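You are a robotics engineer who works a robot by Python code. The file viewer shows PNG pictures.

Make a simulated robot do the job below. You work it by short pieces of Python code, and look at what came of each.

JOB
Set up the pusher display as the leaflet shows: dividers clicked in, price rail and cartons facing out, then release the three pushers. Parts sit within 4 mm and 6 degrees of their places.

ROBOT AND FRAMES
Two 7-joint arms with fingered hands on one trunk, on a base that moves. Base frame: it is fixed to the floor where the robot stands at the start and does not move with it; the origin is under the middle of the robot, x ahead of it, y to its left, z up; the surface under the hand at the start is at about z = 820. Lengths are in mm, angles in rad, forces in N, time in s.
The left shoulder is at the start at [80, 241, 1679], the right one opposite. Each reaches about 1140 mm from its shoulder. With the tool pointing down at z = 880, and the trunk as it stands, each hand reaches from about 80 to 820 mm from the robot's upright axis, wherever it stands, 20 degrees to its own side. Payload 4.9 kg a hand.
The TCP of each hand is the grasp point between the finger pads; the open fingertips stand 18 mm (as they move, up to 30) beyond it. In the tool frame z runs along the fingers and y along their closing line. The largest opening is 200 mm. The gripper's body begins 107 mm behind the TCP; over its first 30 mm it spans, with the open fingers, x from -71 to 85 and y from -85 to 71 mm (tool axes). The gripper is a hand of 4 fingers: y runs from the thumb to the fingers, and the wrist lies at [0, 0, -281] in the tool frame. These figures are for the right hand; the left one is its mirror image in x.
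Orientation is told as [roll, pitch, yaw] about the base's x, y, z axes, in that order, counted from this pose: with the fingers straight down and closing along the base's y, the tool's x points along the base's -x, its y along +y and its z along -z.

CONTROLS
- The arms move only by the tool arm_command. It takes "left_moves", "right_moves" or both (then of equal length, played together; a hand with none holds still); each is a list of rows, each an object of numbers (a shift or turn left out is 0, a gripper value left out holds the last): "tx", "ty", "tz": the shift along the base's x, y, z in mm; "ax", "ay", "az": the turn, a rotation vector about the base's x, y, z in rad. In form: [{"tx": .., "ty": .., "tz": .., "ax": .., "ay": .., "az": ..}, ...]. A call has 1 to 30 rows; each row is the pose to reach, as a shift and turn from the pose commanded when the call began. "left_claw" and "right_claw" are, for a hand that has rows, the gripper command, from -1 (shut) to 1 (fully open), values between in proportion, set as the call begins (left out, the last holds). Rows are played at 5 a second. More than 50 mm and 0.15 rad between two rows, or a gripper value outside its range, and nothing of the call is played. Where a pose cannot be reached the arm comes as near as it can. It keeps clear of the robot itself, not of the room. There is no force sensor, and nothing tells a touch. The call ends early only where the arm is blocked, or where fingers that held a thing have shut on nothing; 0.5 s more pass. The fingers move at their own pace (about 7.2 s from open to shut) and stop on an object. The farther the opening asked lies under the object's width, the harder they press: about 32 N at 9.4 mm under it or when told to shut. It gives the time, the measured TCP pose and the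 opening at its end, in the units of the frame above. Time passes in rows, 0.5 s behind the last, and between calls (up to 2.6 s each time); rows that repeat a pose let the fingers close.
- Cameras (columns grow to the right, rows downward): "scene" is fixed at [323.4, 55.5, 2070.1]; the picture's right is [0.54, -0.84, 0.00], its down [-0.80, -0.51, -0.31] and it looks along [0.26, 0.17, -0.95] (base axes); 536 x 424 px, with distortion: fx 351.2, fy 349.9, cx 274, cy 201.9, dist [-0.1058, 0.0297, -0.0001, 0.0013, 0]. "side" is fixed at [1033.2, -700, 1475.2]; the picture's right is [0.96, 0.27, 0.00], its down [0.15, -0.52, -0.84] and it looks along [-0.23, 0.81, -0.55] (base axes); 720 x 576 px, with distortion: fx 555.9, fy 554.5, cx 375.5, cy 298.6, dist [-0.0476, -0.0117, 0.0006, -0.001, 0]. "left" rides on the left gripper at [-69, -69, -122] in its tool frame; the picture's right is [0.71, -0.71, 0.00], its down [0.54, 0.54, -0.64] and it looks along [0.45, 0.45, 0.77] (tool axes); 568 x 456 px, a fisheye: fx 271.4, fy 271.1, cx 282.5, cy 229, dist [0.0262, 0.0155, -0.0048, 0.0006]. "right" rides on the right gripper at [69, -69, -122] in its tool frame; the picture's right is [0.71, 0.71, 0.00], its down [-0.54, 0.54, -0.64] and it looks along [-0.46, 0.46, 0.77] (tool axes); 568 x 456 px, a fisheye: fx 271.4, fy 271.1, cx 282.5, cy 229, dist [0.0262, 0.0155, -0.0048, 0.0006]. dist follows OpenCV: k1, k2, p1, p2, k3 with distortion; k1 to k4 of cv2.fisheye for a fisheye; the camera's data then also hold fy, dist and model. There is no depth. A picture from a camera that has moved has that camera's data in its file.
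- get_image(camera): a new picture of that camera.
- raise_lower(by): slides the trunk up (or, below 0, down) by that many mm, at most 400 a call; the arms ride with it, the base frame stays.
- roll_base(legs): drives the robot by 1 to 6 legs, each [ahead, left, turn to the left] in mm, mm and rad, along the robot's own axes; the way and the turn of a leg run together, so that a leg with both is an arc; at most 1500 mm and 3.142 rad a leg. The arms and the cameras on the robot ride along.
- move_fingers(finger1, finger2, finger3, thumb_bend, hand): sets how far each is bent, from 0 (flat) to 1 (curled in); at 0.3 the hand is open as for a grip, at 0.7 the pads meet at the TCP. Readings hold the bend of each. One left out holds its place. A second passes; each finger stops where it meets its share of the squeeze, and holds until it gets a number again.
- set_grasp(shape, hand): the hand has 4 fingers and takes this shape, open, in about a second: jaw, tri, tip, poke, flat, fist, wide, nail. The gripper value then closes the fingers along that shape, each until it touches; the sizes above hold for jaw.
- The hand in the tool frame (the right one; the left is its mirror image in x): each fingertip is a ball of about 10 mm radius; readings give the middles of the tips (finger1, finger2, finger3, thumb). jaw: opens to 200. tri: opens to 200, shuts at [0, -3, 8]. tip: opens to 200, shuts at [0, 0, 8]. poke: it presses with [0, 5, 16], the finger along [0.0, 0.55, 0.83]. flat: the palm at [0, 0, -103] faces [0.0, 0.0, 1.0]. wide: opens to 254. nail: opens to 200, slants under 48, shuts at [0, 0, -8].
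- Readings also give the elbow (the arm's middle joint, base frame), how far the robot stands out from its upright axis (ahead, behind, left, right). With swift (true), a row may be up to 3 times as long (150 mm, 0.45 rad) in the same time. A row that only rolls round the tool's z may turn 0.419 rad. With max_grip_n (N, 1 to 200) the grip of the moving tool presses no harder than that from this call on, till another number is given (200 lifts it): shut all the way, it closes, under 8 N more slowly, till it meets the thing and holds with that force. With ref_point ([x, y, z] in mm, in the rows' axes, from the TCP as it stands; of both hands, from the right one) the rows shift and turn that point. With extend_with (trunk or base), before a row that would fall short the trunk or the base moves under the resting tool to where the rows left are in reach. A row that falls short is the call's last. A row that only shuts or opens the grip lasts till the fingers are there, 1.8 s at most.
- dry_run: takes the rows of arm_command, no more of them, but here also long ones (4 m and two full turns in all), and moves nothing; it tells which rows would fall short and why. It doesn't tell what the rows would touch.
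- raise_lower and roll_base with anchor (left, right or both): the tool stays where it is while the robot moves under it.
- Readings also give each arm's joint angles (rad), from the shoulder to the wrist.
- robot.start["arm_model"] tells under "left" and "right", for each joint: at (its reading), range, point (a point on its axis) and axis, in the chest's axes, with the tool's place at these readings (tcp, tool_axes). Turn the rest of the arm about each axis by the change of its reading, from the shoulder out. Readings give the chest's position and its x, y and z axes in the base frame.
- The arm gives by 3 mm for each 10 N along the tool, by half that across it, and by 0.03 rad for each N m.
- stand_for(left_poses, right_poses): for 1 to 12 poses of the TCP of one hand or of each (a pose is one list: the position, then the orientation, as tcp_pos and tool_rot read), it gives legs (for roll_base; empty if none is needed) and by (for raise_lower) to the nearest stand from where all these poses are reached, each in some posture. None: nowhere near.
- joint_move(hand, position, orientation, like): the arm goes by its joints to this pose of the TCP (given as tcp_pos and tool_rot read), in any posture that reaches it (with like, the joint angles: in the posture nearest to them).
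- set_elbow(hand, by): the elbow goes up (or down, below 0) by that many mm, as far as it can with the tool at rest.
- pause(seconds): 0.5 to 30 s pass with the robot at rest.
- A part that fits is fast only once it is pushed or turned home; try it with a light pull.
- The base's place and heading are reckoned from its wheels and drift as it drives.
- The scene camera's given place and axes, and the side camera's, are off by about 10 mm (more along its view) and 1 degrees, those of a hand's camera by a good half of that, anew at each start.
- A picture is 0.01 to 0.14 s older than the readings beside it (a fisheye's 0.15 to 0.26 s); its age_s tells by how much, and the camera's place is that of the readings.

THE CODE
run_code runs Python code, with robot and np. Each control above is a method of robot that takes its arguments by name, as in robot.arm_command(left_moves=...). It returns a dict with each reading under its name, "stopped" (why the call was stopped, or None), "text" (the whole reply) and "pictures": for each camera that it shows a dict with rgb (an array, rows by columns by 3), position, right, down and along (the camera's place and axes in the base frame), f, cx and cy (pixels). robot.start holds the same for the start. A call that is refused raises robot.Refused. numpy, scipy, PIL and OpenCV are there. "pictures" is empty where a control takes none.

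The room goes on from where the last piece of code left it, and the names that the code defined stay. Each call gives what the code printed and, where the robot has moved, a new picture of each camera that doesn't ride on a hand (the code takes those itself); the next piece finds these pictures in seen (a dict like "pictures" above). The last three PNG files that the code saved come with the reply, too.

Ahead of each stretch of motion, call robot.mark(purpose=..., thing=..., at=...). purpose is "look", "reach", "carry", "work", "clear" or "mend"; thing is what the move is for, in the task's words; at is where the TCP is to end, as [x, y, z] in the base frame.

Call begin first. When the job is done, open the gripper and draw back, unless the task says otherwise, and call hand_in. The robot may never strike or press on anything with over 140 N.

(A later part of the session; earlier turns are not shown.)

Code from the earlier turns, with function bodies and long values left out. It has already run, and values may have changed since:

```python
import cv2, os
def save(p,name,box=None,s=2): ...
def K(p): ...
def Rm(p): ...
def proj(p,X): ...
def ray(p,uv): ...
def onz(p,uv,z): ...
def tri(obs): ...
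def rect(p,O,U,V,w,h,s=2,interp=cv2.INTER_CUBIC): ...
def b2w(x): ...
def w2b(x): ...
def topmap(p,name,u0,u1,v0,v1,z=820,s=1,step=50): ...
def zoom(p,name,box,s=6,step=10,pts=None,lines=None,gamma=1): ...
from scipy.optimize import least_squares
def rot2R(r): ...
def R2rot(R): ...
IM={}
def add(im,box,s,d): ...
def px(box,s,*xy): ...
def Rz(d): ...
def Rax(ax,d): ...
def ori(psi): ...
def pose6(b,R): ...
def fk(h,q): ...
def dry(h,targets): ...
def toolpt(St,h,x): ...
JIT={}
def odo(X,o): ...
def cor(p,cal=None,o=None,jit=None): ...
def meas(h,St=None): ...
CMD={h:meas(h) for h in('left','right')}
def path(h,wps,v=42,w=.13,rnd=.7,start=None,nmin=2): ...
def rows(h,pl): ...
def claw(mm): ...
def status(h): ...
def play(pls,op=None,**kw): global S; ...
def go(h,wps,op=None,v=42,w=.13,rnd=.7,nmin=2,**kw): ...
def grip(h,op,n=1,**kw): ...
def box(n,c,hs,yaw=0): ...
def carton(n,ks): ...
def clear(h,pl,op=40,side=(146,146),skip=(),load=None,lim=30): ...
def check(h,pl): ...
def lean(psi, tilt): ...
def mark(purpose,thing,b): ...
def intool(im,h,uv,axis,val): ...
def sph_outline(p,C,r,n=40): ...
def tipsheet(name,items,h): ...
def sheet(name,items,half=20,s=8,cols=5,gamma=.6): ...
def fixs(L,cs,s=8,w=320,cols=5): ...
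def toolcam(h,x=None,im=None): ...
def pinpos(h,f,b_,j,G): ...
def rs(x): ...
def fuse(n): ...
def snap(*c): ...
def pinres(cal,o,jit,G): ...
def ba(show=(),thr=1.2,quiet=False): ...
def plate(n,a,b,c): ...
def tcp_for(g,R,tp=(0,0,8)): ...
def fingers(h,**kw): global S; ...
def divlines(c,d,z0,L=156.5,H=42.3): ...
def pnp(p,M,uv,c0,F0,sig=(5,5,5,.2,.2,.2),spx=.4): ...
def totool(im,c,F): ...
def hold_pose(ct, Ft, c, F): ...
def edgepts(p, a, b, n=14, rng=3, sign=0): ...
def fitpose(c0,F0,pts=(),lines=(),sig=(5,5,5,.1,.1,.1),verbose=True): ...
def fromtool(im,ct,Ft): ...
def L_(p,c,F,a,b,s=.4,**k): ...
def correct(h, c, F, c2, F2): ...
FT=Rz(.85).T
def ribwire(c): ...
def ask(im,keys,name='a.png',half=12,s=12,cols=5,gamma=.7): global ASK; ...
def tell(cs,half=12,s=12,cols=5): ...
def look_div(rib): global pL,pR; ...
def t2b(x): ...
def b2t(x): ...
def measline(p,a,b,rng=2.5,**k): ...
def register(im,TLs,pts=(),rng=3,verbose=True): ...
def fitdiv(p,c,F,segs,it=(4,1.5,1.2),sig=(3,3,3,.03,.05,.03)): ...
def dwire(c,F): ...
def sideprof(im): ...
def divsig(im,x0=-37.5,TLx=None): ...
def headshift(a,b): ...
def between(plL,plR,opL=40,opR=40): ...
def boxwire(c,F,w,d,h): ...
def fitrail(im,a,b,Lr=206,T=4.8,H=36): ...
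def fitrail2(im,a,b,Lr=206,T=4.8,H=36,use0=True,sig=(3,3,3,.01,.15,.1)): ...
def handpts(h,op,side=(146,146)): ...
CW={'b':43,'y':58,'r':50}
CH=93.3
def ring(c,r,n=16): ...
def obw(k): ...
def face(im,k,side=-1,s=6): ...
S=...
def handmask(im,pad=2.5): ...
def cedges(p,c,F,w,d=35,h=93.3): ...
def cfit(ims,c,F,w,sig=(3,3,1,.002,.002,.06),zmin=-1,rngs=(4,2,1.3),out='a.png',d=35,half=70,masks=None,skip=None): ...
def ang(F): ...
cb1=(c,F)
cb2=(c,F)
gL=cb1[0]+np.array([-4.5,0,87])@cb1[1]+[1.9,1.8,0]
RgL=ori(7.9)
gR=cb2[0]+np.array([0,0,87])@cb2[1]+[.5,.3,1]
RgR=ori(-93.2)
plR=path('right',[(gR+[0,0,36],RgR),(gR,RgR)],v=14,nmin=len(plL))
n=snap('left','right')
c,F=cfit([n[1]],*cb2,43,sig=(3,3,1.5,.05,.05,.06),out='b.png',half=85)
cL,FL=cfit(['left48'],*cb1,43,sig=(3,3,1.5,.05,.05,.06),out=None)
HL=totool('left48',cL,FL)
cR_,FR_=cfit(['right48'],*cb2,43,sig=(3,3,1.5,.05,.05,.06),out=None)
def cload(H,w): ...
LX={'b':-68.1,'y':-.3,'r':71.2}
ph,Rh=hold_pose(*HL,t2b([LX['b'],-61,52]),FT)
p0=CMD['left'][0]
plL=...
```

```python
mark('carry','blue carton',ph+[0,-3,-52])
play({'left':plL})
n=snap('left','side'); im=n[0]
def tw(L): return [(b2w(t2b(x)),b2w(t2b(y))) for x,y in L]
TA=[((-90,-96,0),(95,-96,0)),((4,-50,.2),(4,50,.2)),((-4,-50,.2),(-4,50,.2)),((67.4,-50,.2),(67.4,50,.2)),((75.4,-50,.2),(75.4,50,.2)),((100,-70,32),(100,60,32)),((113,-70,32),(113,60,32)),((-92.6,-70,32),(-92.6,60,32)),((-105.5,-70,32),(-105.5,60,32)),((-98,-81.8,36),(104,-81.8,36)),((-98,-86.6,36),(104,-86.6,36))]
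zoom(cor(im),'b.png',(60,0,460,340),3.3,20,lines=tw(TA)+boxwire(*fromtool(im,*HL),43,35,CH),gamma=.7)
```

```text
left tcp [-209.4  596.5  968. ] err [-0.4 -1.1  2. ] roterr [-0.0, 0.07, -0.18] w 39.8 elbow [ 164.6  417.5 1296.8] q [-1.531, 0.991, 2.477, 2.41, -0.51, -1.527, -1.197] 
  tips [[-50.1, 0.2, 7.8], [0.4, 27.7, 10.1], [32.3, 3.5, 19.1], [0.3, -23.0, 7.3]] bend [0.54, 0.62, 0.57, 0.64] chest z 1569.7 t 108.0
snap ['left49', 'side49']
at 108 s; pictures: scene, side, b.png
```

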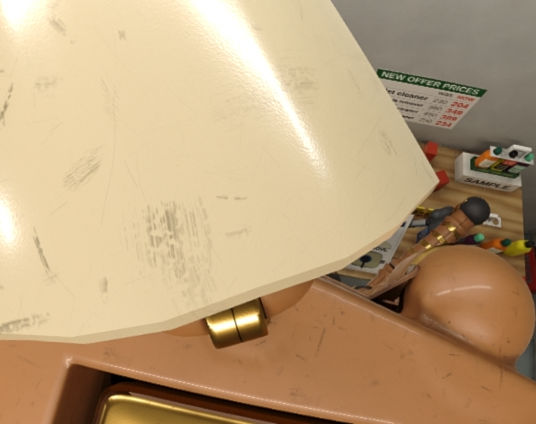

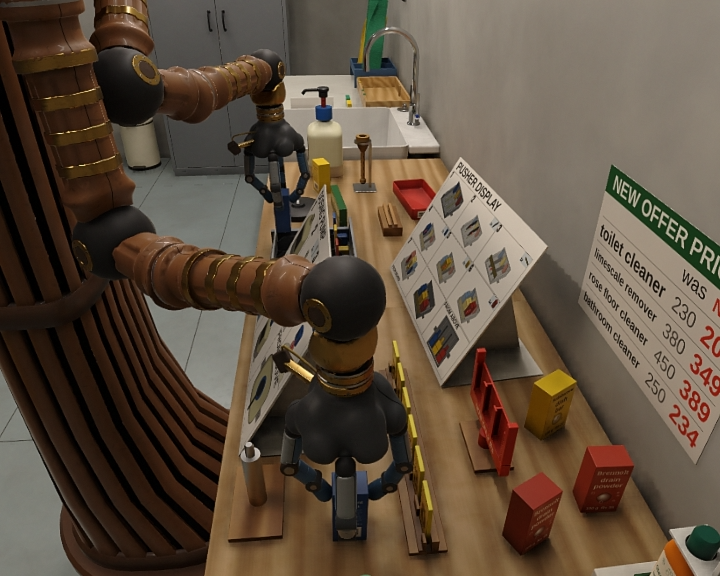

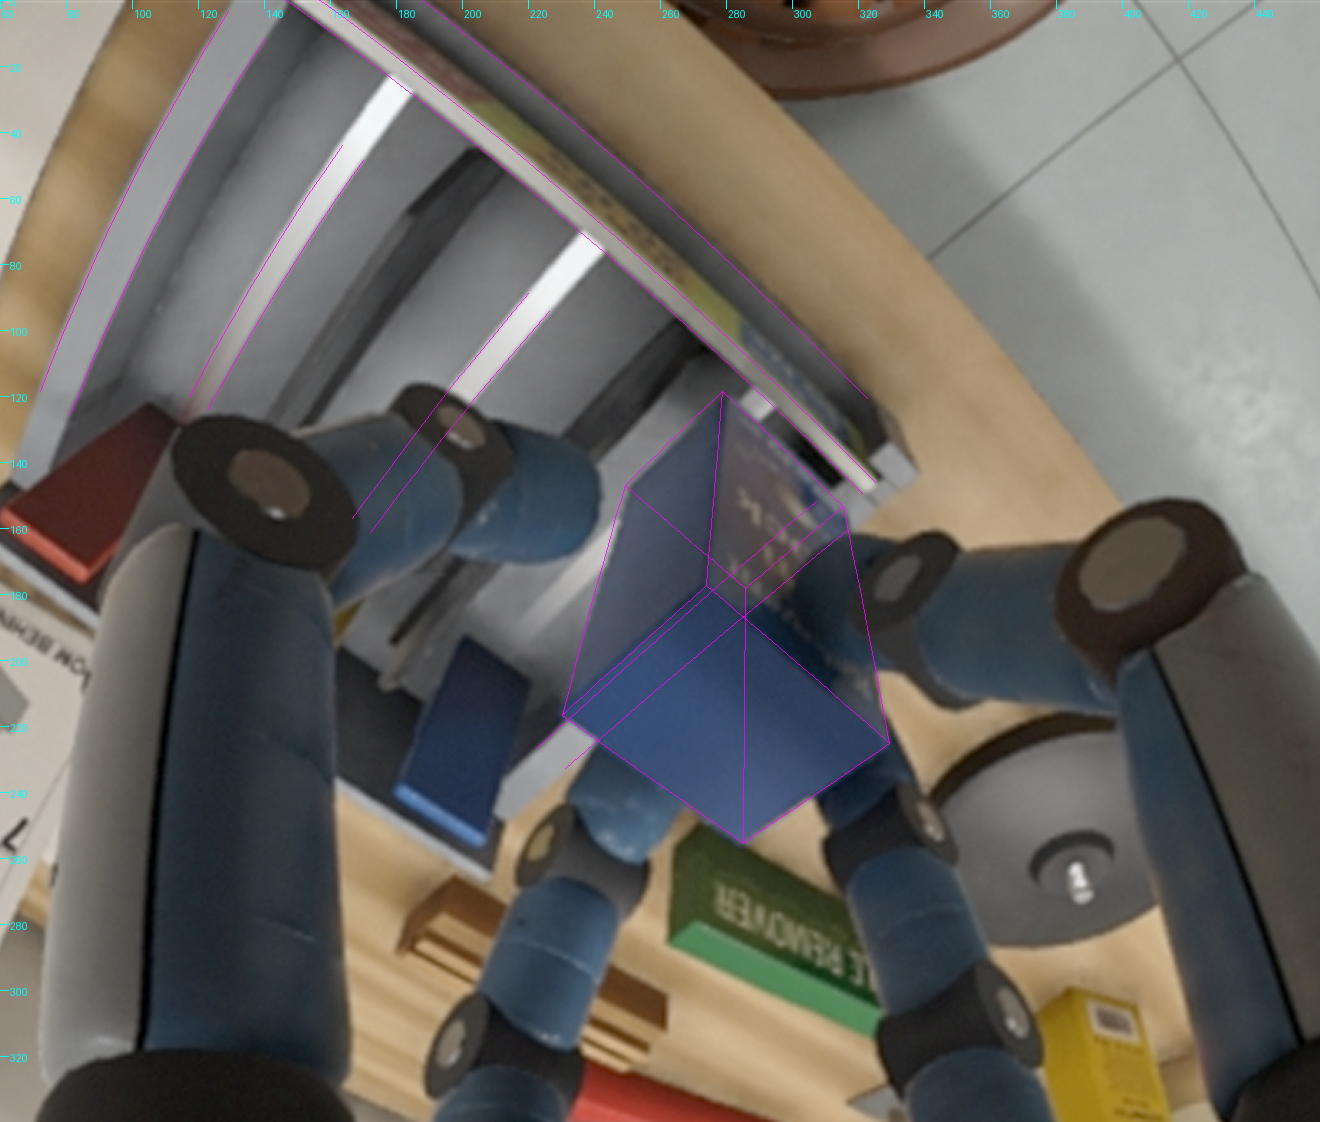

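```python
def reg2(im,Ls,occ=(),out='b.png',box_=(60,0,460,340)):
    M=handmask(im,4); p=cor(im)
    for c,F,w,d,h in occ:
        P_=np.concatenate([np.linspace(a,b,5) for a,b in boxwire(c-F[2]*2,F,w+6,d+6,h+5)]); cv2.fillConvexPoly(M,cv2.convexHull(proj(p,P_).astype(np.int32)),1)
    M[345:]=1; segs=[]
    for a,b in Ls:
        a=np.array(a,float); b=np.array(b,float); n_=max(3,int(np.linalg.norm(b-a)/2)); X=np.linspace(a,b,n_); q=proj(p,b2w(t2b(X)))
        ok=[5<x<562 and 5<y<450 and np.hypot(x-282,y-229)<300 and not M[int(y),int(x)] for x,y in q]+[False]; s=None
        for i,o in enumerate(ok):
            if o and s is None: s=i
            if not o and s is not None:
                if i-s>=4: segs.append((X[s],X[i-1]))
                s=None
    p=register(im,segs)
    if out: zoom(p,out,box_,3.3,20,lines=tw(segs),gamma=.7)
    return p
def held(im,H):
    c,F=fromtool(im,*H); p0=cor(im,jit={im:np.zeros(6)}); p1=cor(im)
    A0=np.array([p0['right'],p0['down'],p0['along']]); A1=np.array([p1['right'],p1['down'],p1['along']]); Q=A0.T@A1
    return w2b(p1['position']+(b2w(c)-p0['position'])@Q),w2b(b2w(F)@Q)
def rep(c,F): print('bottom',b2t(c),'top',b2t(c+F[2]*CH),'yaw,tiltx,tilty',ang(F)-[.85,0,0])
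c,F=fromtool(im,*HL)
p=reg2(im,TA[:9],[(c,F,43,35,CH)])
c,F=cfit([im],*held(im,HL),43,sig=(1,1,1,.02,.02,.02),half=85); rep(c,F)
uv=edgepts(p,t2b([-90,-81.8,36]),t2b([90,-81.8,36]),n=10); print(b2t(w2b(onz(p,uv,828.1+36))))
```

```text
reg left49 [-0.1  1.6 -1. ] [-0.07, -0.04, 0.08] [3.9 3.1 1.2 1.2 2.1 2.  1.3 0.1]
fit shift [-0.8 -0.9  0.4] rot [-0.6  0.9 -0.7] sd [0.2 0.2 0.3 0.1 0.1 0.2] res [2.4 2.9 1.8 0.5 1.  4.7 0.8 1.5 1.7]
bottom [-69.5 -61.3  53.4] top [-67.9 -60.5 146.7] yaw,tiltx,tilty [-0.9  1.   0.5]
[[-90.1 -80.4  36. ]
 [-70.1 -80.6  36. ]
 [-50.1 -80.8  36. ]
 [-30.1 -80.5  36. ]
 [-10.  -80.6  36. ]
 [ 10.  -80.9  36. ]
 [ 30.  -80.8  36. ]
 [ 50.  -81.1  36. ]
 [ 70.  -81.2  36. ]
 [ 90.  -81.   36. ]]
at 108 s; pictures: b.png, a.png
```

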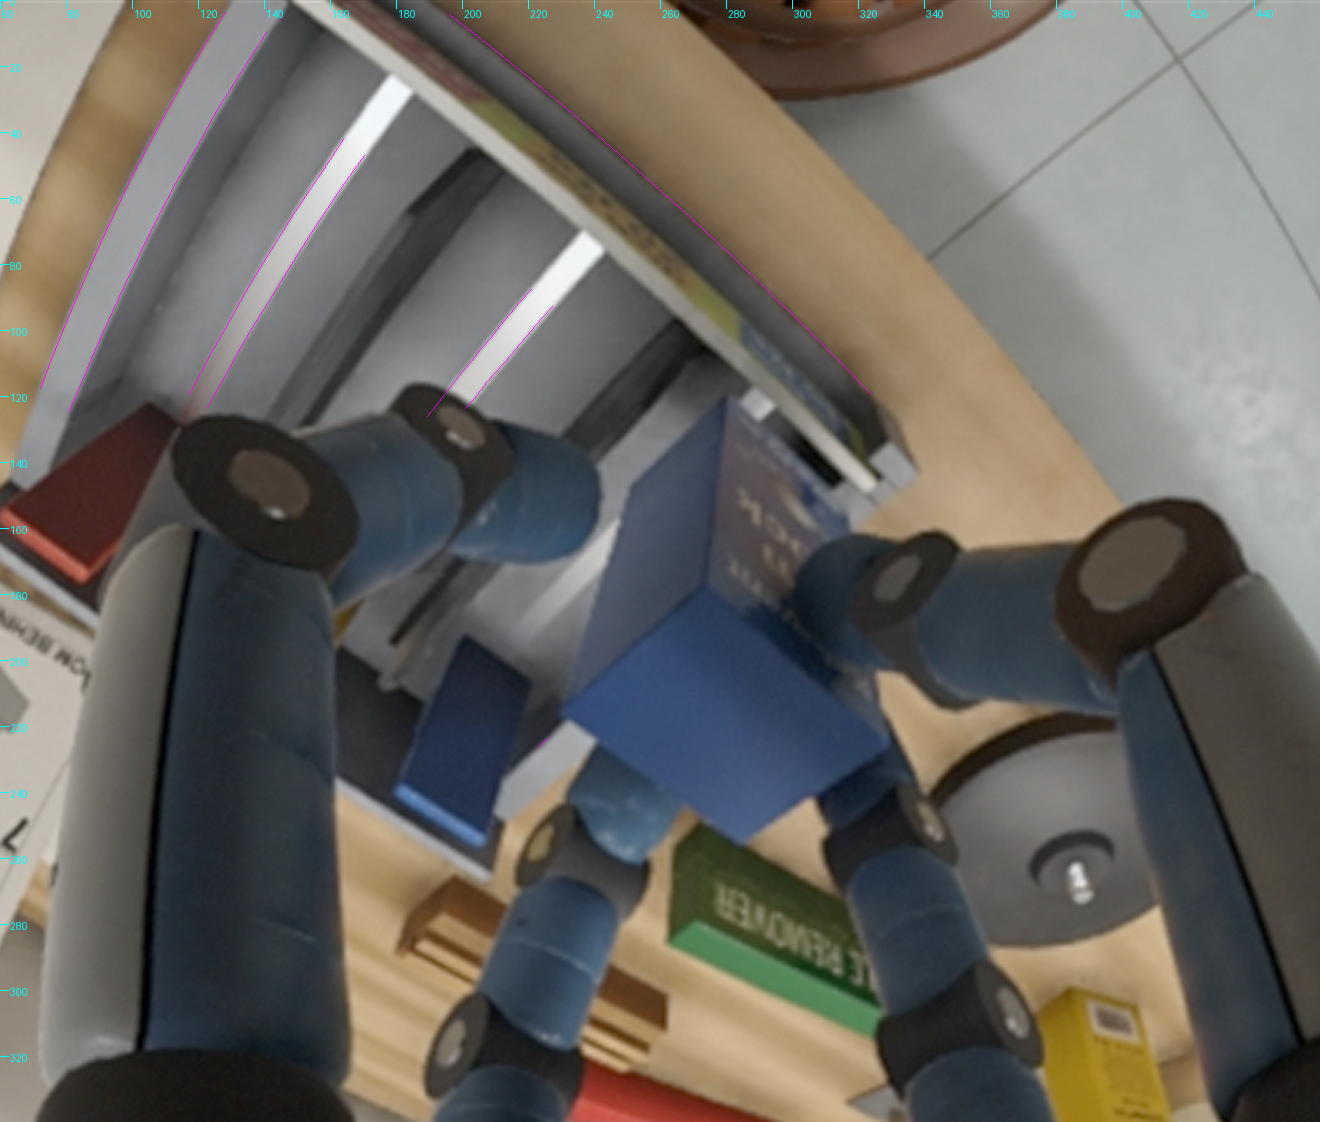

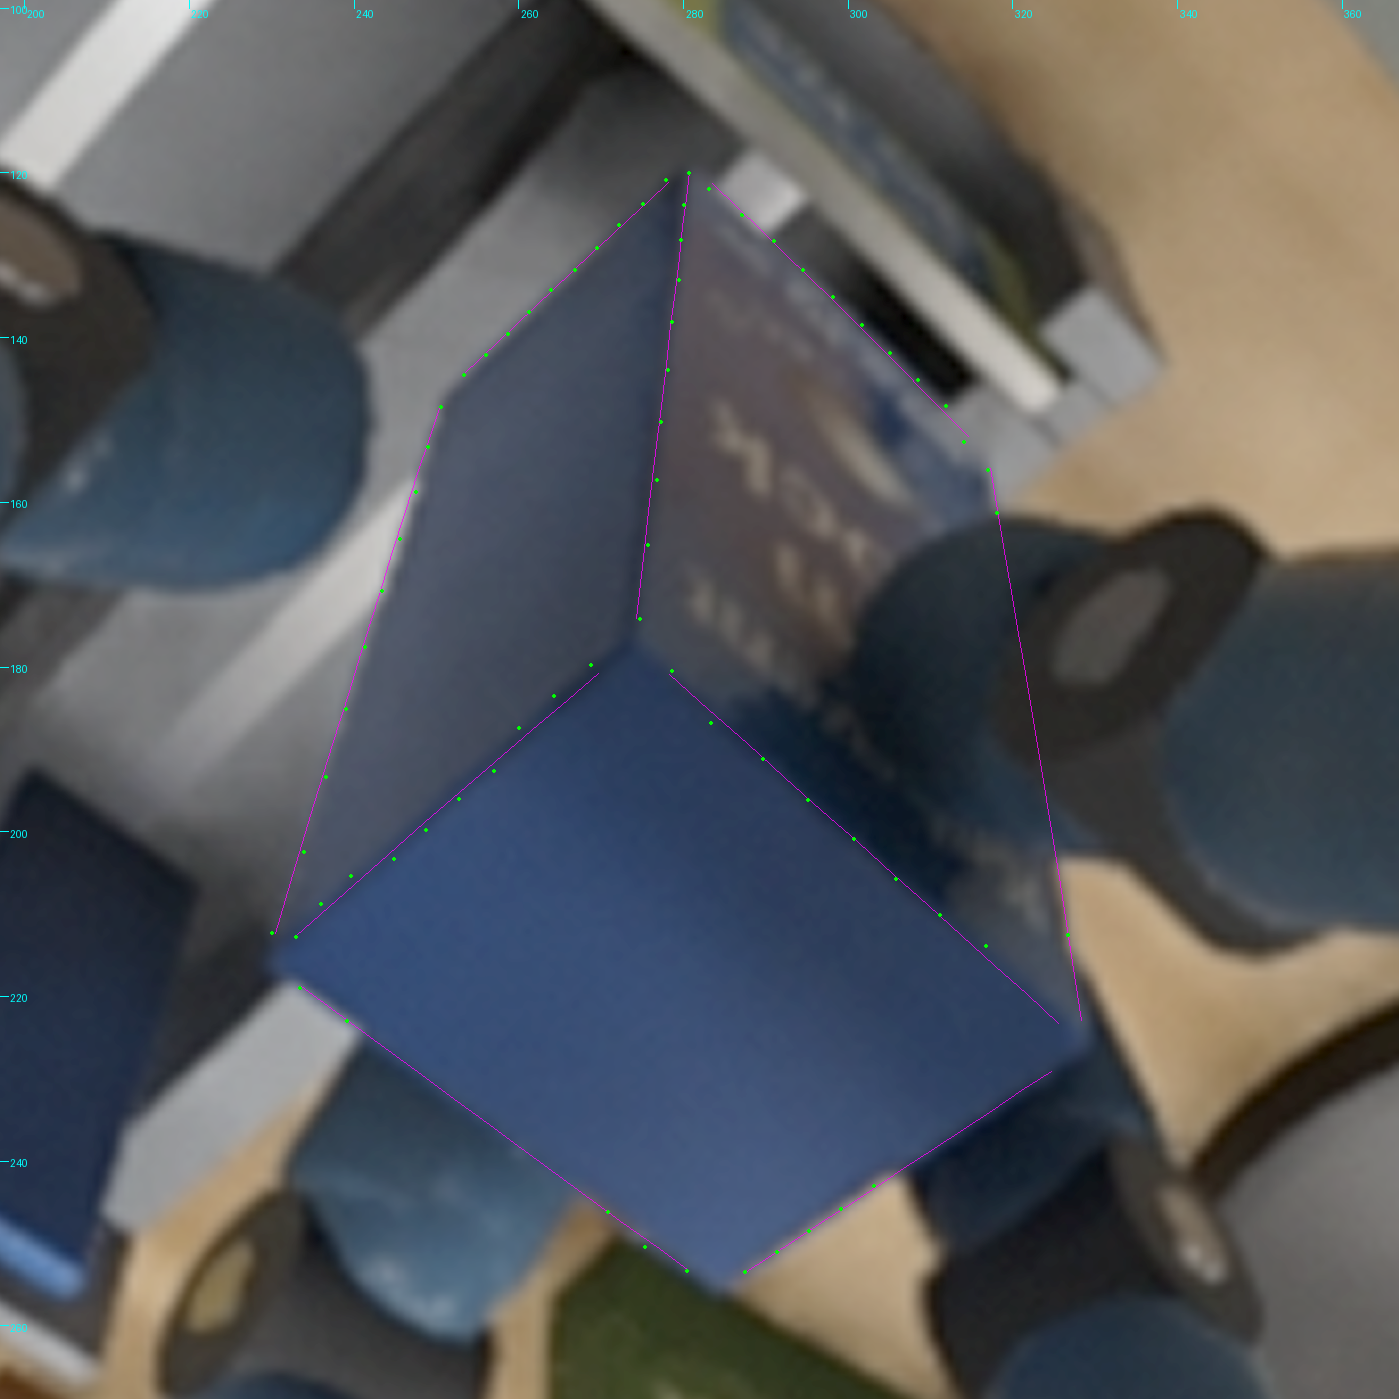

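```python
w=[correct('left',c,F,t2b([LX['b'],y,z]),FT) for y,z in((-60.8,44),(-60.8,28),(-62.8,6),(-63,-.5))]
pl=path('left',w,v=11,rnd=.4); check('left',pl)
play({'left':pl})
n=snap('left'); im=n[0]
HL=totool('left49',*cfit(['left49'],c,F,43,out=None)); HL=(HL[0]-IM['left49']['toolR'].T@(JIT['left49'][:3]@IM['left49']['Rn']),HL[1])
p=reg2(im,TA[:9],[(*fromtool(im,*HL),43,35,CH)])
c,F=cfit([im],*held(im,HL),43,sig=(1,1,1,.02,.02,.02),half=85,skip=lambda a,b:b[2]<1); rep(c,F)
```

```text
every row is in reach
left tcp [-210.3  594.4  914.2] err [-1.3 -0.8  2.1] roterr [0.21, 0.19, -0.13] w 40.6 elbow [ 155.   416.2 1286.2] q [-1.517, 0.962, 2.552, 2.297, -0.429, -1.436, -1.189] 
  tips [[-50.1, 0.2, 7.8], [-0.7, 26.7, 10.3], [32.3, 3.5, 19.1], [-0.2, -25.1, 10.1]] bend [0.54, 0.63, 0.57, 0.65] chest z 1569.8 t 109.9
snap ['left50']
fit shift [ 0.  -0.   0.1] rot [-0.  0. -0.] sd [0.2 0.2 0.3 0.1 0.1 0.2] res [2.5 2.8 1.8 0.5 1.  4.8 1.  1.4 1.7]
reg left50 [-0.8 -0.3  0.4] [-0.03, 0.03, 0.07] [4.3 2.1 3.9 1.7 2.1 2.9 1.1 3.2]
fit shift [0.4 0.6 0.9] rot [ 0.2 -0.4 -0.1] sd [0.4 0.5 0.3 0.3 0.2 0.2] res [3.  1.7 0.6 3.  4.1 2.8 0.9]
bottom [-70.1 -63.6   2.5] top [-70.4 -64.1  95.8] yaw,tiltx,tilty [-0.1 -0.2 -0.3]
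at 110 s; pictures: scene, side, b.png, a.png
```

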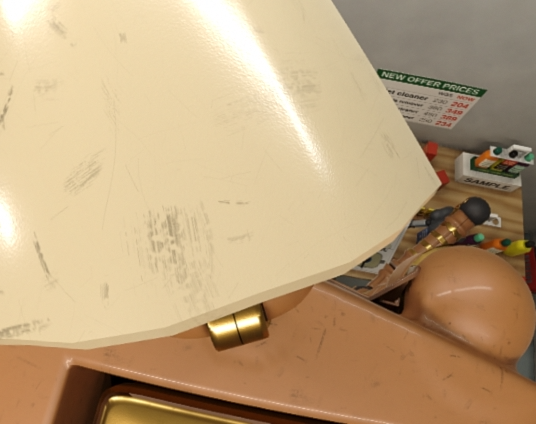

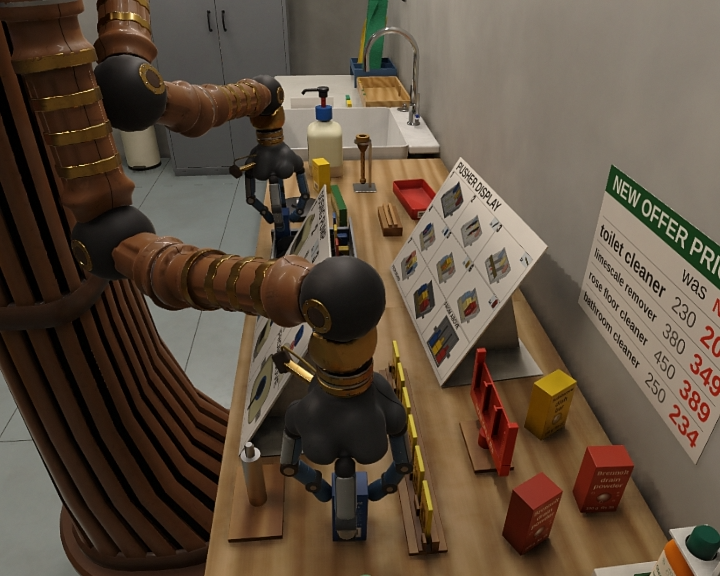

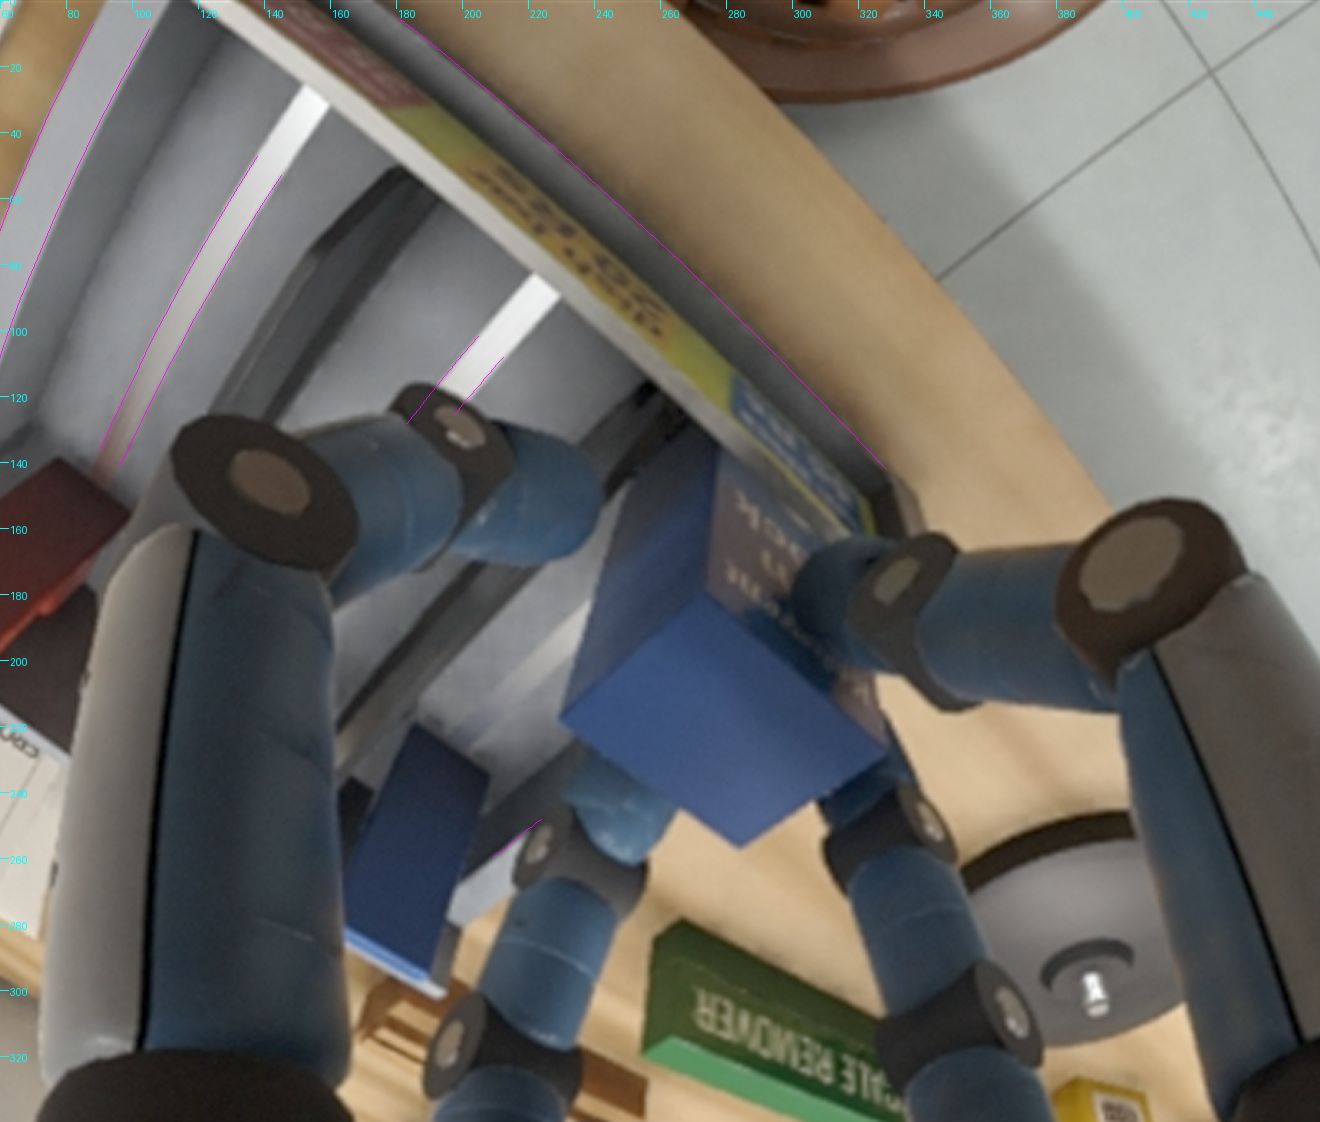

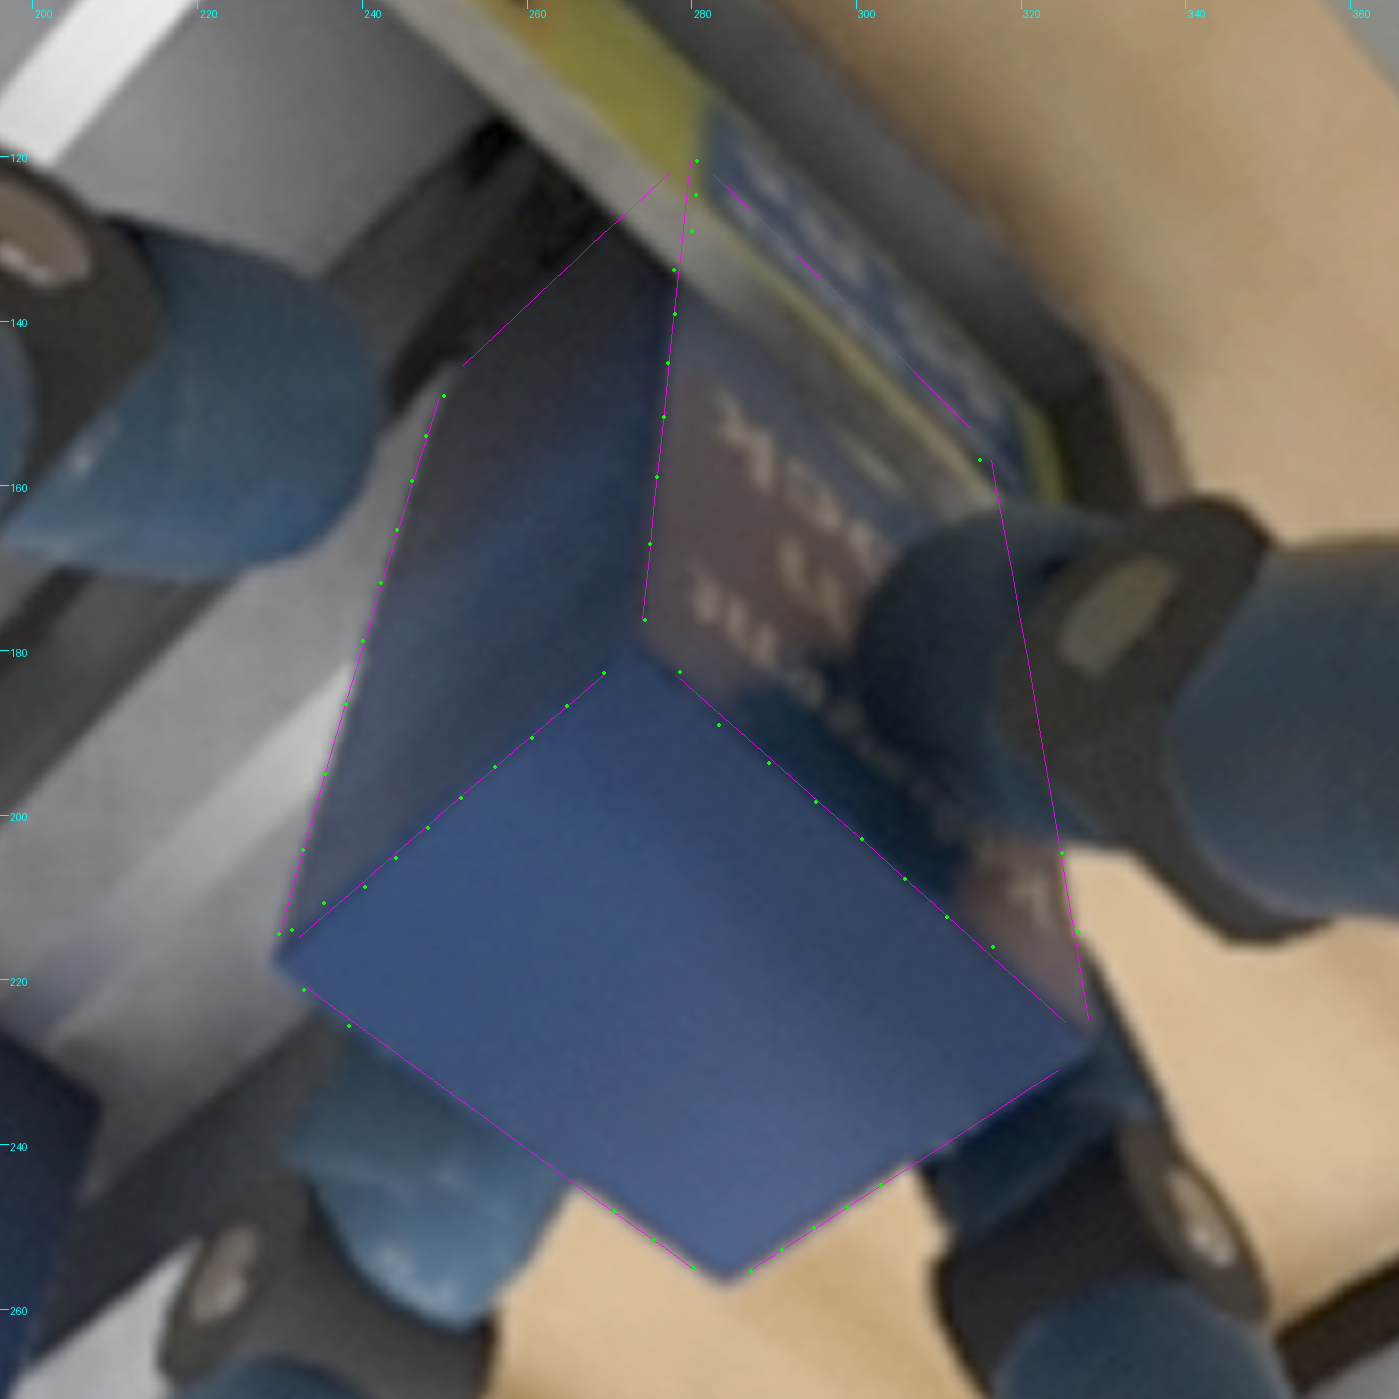

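```python
def dimfit(ims,c,F,w,zfix=None):
    E=[]
    for i in ims:
        p=cor(i); M=handmask(i)
        for a,b in cedges(p,c,F,w):
            uv=edgepts(p,c+a@F,c+b@F,n=10,rng=2.2); uv=uv[[not M[int(q[1]+.5),int(q[0]+.5)] for q in uv]]
            if len(uv)>2: E.append((i,p,a,b,ray(p,uv)))
    def f(x):
        F_=F@Rz(x[3]).T; sc=1+x[4:7]/[w,35,CH]; o=[]
        for i,p,a,b,d in E:
            j=x[7+3*ims.index(i):][:3]; nn=np.cross(b2w(c+x[:3]+j+(a*sc)@F_)-p['position'],b2w(c+x[:3]+j+(b*sc)@F_)-p['position']); o.append(d@nn/np.linalg.norm(nn)*p['f']/.6)
        return np.concatenate(o+[x[:7]/5,x[7:]/.6]+([[(c[2]+x[2]-zfix)/.5]] if zfix else []))
    s=least_squares(f,np.zeros(7+3*len(ims)),loss='soft_l1'); print('c',c+s.x[:3],'dims',s.x[4:7]+[w,35,CH],'sd',np.sqrt(np.diag(np.linalg.inv(s.jac.T@s.jac)))[:7])
dimfit(['left45','left46','left47'],*cb1,43); dimfit(['right45','right46','right47'],*cb2,43)
dimfit(['left45','left46','left47'],*cb1,43,817.8); dimfit(['right45','right46','right47'],*cb2,43,817.8)
TB=[((-64,-20,.2),(-64,30,.2)),((-72,10,.2),(-72,30,.2)),((-92.6,50,32),(-92.6,85,32)),((-105.5,65,32),(-105.5,85,32)),((4,-55,.2),(4,-25,.2)),((-4,-55,.2),(-4,-25,.2)),((67.4,-50,.2),(67.4,50,.2)),((-60,-96,0),(60,-96,0)),((-40,-81.8,36),(60,-81.8,36)),((-40,-86.6,36),(60,-86.6,36))]
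for a_,b_ in TB:
    uv=edgepts(p,t2b(a_),t2b(b_),n=6); print(a_,np.median(b2t(w2b(onz(p,uv,828.1+a_[2])))-np.linspace(a_,b_,6),0))
zoom(p,'a.png',(150,70,360,310),5,20,lines=tw(TB)+boxwire(t2b([-68.1,-63.8,0]),FT,43.6,35.5,94.5)+boxwire(t2b([-68.1,61,2]),FT,32,4,80),gamma=.7)
```

```text
c [-641.4  926.1  816.9] dims [43.2 35.6 95. ] sd [0.5 0.7 2.2 0.2 0.4 0.3 1. ]
c [584.5 717.7 816.8] dims [43.3 35.6 94.4] sd [0.7 0.6 2.1 0.2 0.3 0.3 0.9]
c [-641.3  926.3  817.8] dims [43.1 35.5 94.7] sd [0.4 0.4 0.5 0.2 0.2 0.2 0.5]
c [584.2 717.5 817.7] dims [43.2 35.5 94. ] sd [0.4 0.4 0.5 0.2 0.2 0.2 0.4]
(-64, -20, 0.2) [-0. -0.  0.]
(-72, 10, 0.2) [-0.3  0.1  0. ]
(-92.6, 50, 32) [-0.1  0.   0. ]
(-105.5, 65, 32) [-1.2  0.6  0. ]
(4, -55, 0.2) [0.1 0.  0. ]
(-4, -55, 0.2) [-0.3  0.   0. ]
(67.4, -50, 0.2) [0.2 0.  0. ]
(-60, -96, 0) [-0.   0.3  0. ]
(-40, -81.8, 36) [0. 0. 0.]
(-40, -86.6, 36) [0.  0.1 0. ]
at 110 s; pictures: a.png
```

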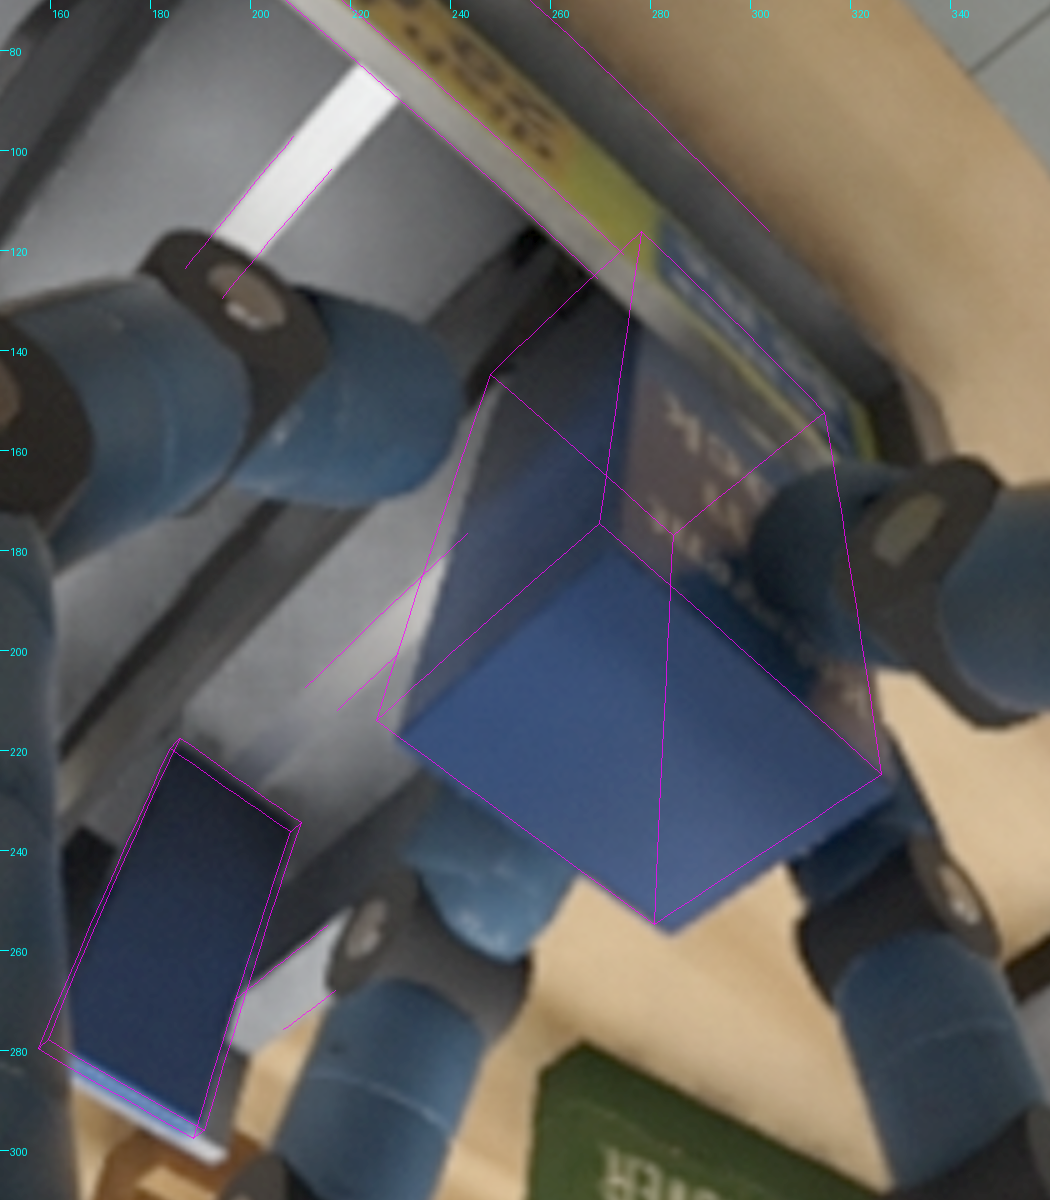

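```python
CH=94.6; CD=35.5; CW['b']=43.2
cedges.__defaults__=(CD,CH); d_=list(cfit.__defaults__); d_[4]=CD; cfit.__defaults__=tuple(d_); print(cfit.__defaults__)
p0,R0=CMD['left']
play({'left':[(p0+[1,0,2],R0),(p0+[2.6,0,2],R0),(p0+[2.6,0,.5],R0)]})
mark('clear','blue carton',p0+[0,0,50])
fingers('left',finger2=.585,thumb_bend=.585)
n=snap('left'); im=n[0]
TA=TA+[((-64,-50,.2),(-64,30,.2)),((-72,-50,.2),(-72,30,.2))]
cT=t2b([-68.1,-63.8,0])
p=reg2(im,TA,[(cT,FT,43,35,CH)],out=None)
c,F=cfit([im],cT,FT,43.2,sig=(3,3,.5,.004,.004,.05),half=85,zmin=40); rep(c,F)
```

```text
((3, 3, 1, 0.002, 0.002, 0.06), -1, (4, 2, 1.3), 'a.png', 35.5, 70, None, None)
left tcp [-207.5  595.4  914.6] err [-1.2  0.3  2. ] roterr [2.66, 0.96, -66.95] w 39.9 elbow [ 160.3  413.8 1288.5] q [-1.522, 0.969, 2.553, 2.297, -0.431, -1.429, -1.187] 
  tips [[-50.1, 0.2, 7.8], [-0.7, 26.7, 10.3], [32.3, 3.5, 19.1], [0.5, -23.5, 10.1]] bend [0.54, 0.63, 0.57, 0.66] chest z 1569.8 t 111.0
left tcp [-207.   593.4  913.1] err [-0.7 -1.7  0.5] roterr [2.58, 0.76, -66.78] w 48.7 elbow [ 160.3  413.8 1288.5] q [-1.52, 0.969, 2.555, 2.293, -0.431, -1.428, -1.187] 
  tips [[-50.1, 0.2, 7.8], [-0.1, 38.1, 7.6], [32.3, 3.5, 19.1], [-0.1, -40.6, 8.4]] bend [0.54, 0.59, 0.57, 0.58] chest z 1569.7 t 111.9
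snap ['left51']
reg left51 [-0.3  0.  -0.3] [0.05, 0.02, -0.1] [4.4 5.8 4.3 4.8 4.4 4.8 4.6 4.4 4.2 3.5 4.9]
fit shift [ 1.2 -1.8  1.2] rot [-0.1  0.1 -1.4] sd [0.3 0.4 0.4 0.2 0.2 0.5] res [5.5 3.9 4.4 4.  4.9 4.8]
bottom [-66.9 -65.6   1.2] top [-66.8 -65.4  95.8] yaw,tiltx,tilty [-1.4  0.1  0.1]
at 112 s; pictures: scene, side, a.png
```

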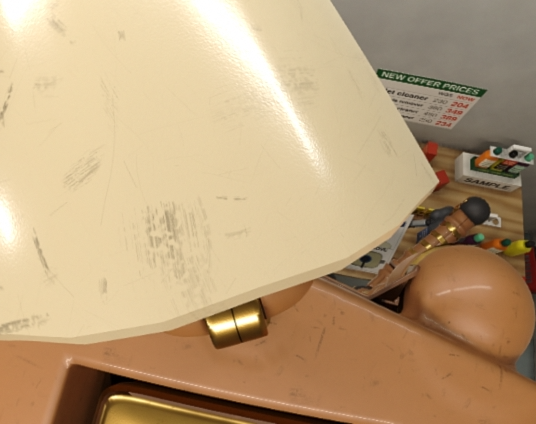

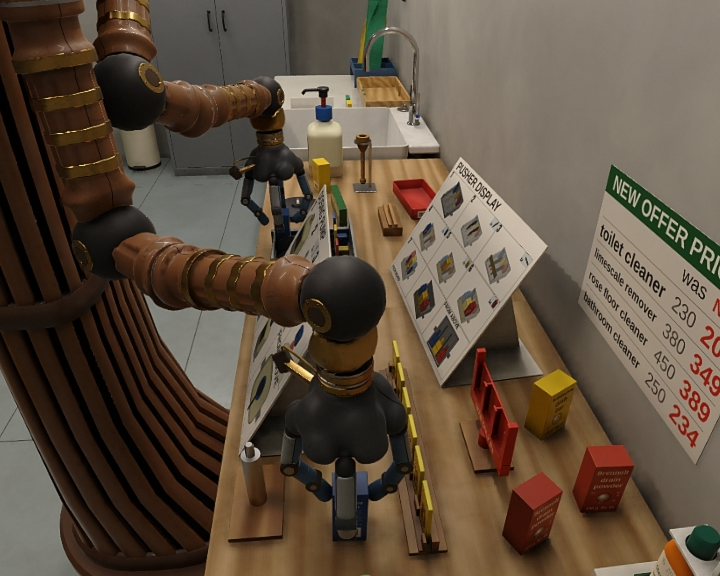

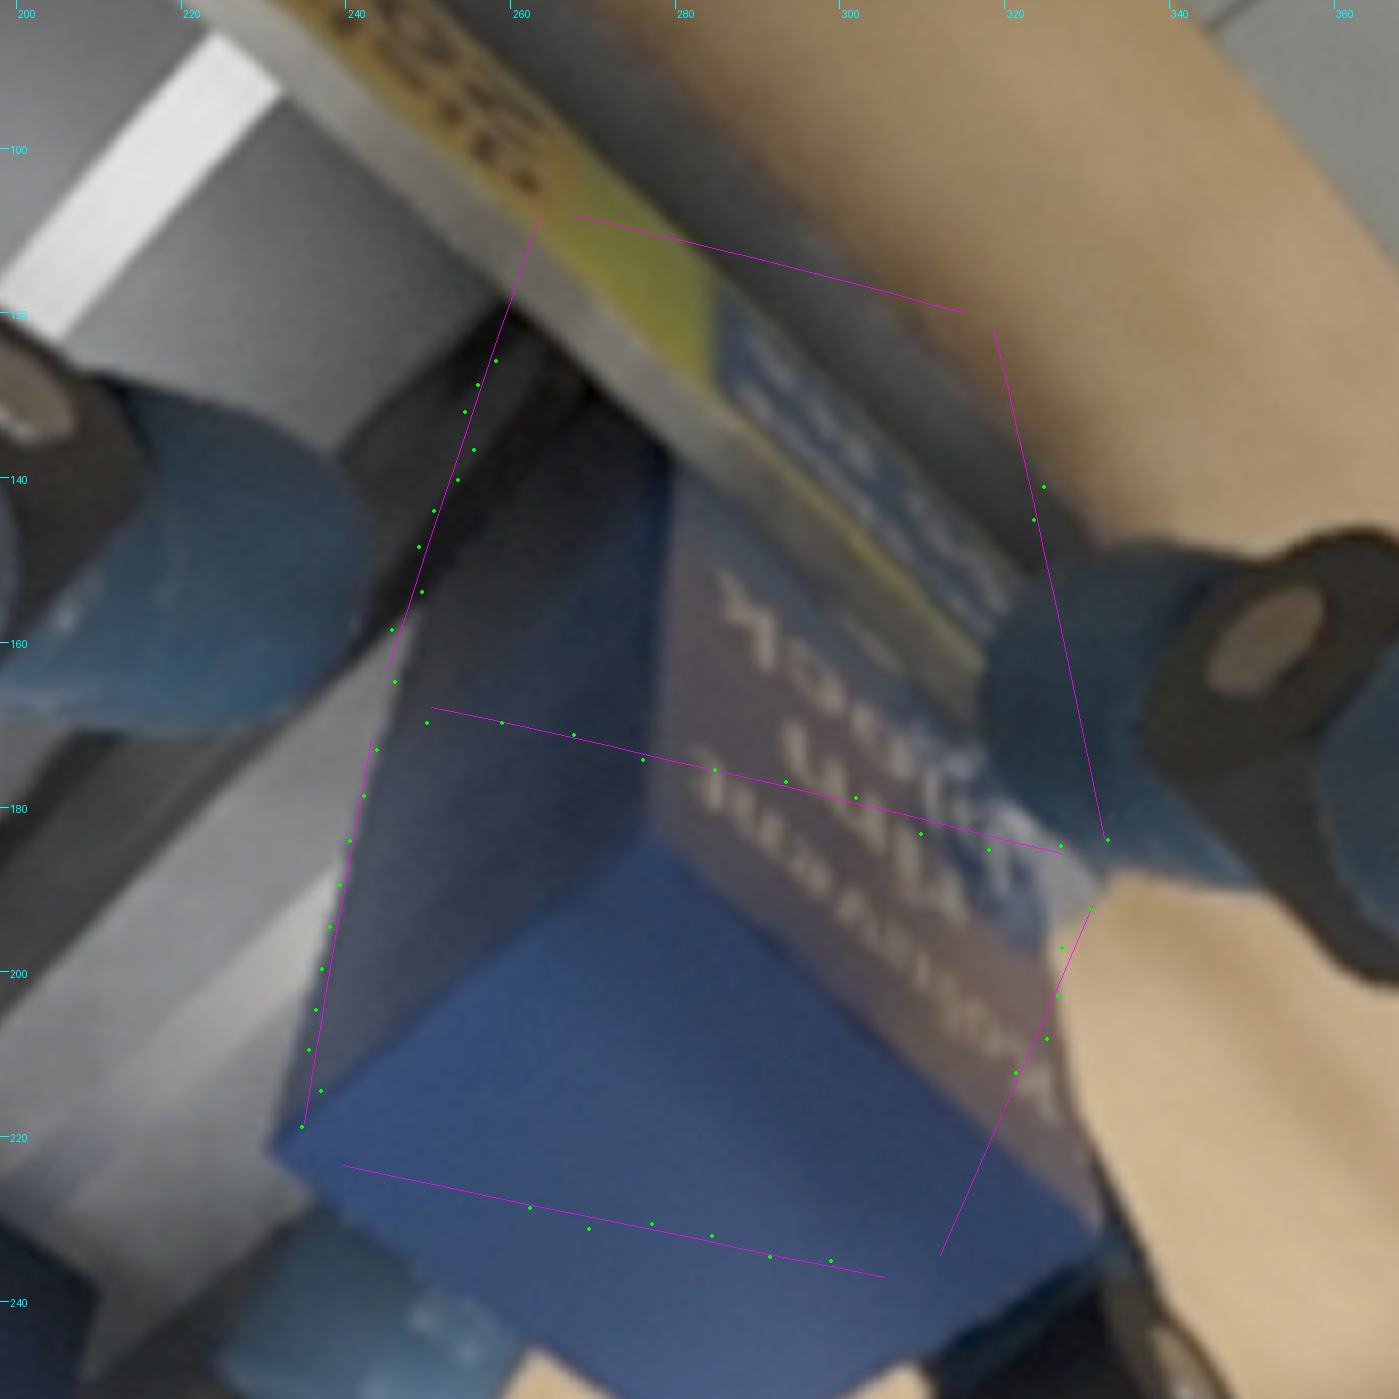

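```python
import types
def gl(code):
    s=set(code.co_names)
    for k in code.co_consts:
        if isinstance(k,types.CodeType): s|=gl(k)
    return s
G=globals(); use={}
for k,f in list(G.items()):
    if isinstance(f,types.FunctionType) and f.__globals__ is G:
        for g in gl(f.__code__):
            if g in G and not callable(G[g]) and not isinstance(G[g],types.ModuleType): use.setdefault(g,[]).append(k)
print(use)
```

```text
{'B': ['b2w', 'w2b', 'correct'], 'U': ['topmap'], 'V': ['topmap'], 'R0': ['rot2R', 'R2rot', 'ori'], 'OBS': ['add', 'ba', 'tell'], 'JIT': ['cor', 'ba', 'register', 'fitrail', 'fitrail2'], 'IM': ['cor', 'ba', 'intool', 'tipsheet', 'sheet', 'toolcam', 'rs', 'fuse', '_snap', 'pinres', 'totool', 'fromtool', 'look_div', 'register', 'sideprof', 'headshift', 'fitrail', 'fitrail2', 'handmask'], 'ODO': ['cor', 'ba'], 'CAL': ['cor', 'ba', 'toolcam'], 'GG': ['ba'], 'LEVEL': ['ba'], 'G0': ['ba', 'rs'], 'CAMS': ['ba'], 'Z': ['Rz', 'handpts', 'pinpos', 'divlines'], 'TH': ['ori'], 'AM': ['fk'], 'robot': ['dry', 'play', 'check', 'mark', '_snap', 'fingers'], 'S': ['dry', 'meas', 'status', 'play', '_snap', 'fingers'], 'CMD': ['path', 'rows', 'status', 'play', 'grip', 'correct', 'handmask'], 'OB': ['box', 'plate', 'clear', 'obw'], 'PT': ['carton', 'ask', 'look_div'], 'FJ': ['handpts'], 'FR': ['handpts'], 'MOUNT': ['toolcam', 'fuse', 'pinres'], 'P0': ['toolcam'], 'sg': ['rs'], 'PINS': ['rs', 'pinres'], 'N': ['_snap'], 'SP': ['pinres'], 'x': ['pnp', 'fitpose', 'register', 'dimfit'], 'FT': ['ribwire', 'look_div', 't2b', 'b2t', 'fitdiv', 'ang'], 'ASK': ['ask', 'tell'], 'Ft': ['look_div'], 'ct': ['look_div'], 'pS': ['look_div'], 'pR': ['look_div'], 'pL': ['look_div'], 'T0': ['t2b', 'b2t', 'measline', 'divsig'], 'TL3': ['divsig'], 'ctR': ['fitrail'], 'FtR': ['fitrail'],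 'ctR2': ['fitrail2'], 'FtR2': ['fitrail2'], 'CH': ['face', 'cload', 'rep', 'dimfit'], 'CW': ['face'], 'CP': ['face']}
at 112 s; pictures: none, as the robot has not moved
```

```python
R0=np.diag([-1.,1,-1]); print(abs(ori(-93.2)-RgR).max()); status('left')
KEEP={k:np.array(G[k]).copy() for k in('B','U','V','R0','Z','TH','FJ','FR','FT','T0')}
_play=play
def play(pls,op=None,**kw):
    for k,v in KEEP.items(): assert np.array_equal(G[k],v),k
    _play(pls,op,**kw)
n=snap('left'); im=n[0]
p=reg2(im,TA,[(cT,FT,43,35,CH)],out=None)
c,F=cfit([im],cT,FT,43.2,sig=(3,3,.5,.004,.004,.05),half=85,zmin=40); rep(c,F)
```

```text
0.0
left tcp [-207.   593.4  913.1] err [-0.7 -1.7  0.5] roterr [0.1, 0.19, -0.01] w 48.7 elbow [ 160.3  413.8 1288.5] q [-1.52, 0.969, 2.555, 2.293, -0.431, -1.428, -1.187] 
  tips [[-50.1, 0.2, 7.8], [-0.1, 38.1, 7.6], [32.3, 3.5, 19.1], [-0.1, -40.6, 8.4]] bend [0.54, 0.59, 0.57, 0.58] chest z 1569.7 t 111.9
snap ['left52']
reg left52 [-0.9  1.2 -1.1] [-0.05, 0.02, 0.13] [4.7 4.1 0.9 1.9 2.4 2.6 1.2 0.7 1.2 0.8 1.6]
fit shift [-0.2  0.5  0.5] rot [ 0.4 -0.2 -0.3] sd [0.3 0.4 0.3 0.2 0.2 0.2] res [1.9 0.8 0.3 2.7 2.3 1.  0.7]
bottom [-68.3 -63.3   0.5] top [-68.7 -64.1  95.1] yaw,tiltx,tilty [-0.3 -0.2 -0.4]
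at 112 s; pictures: a.png
```

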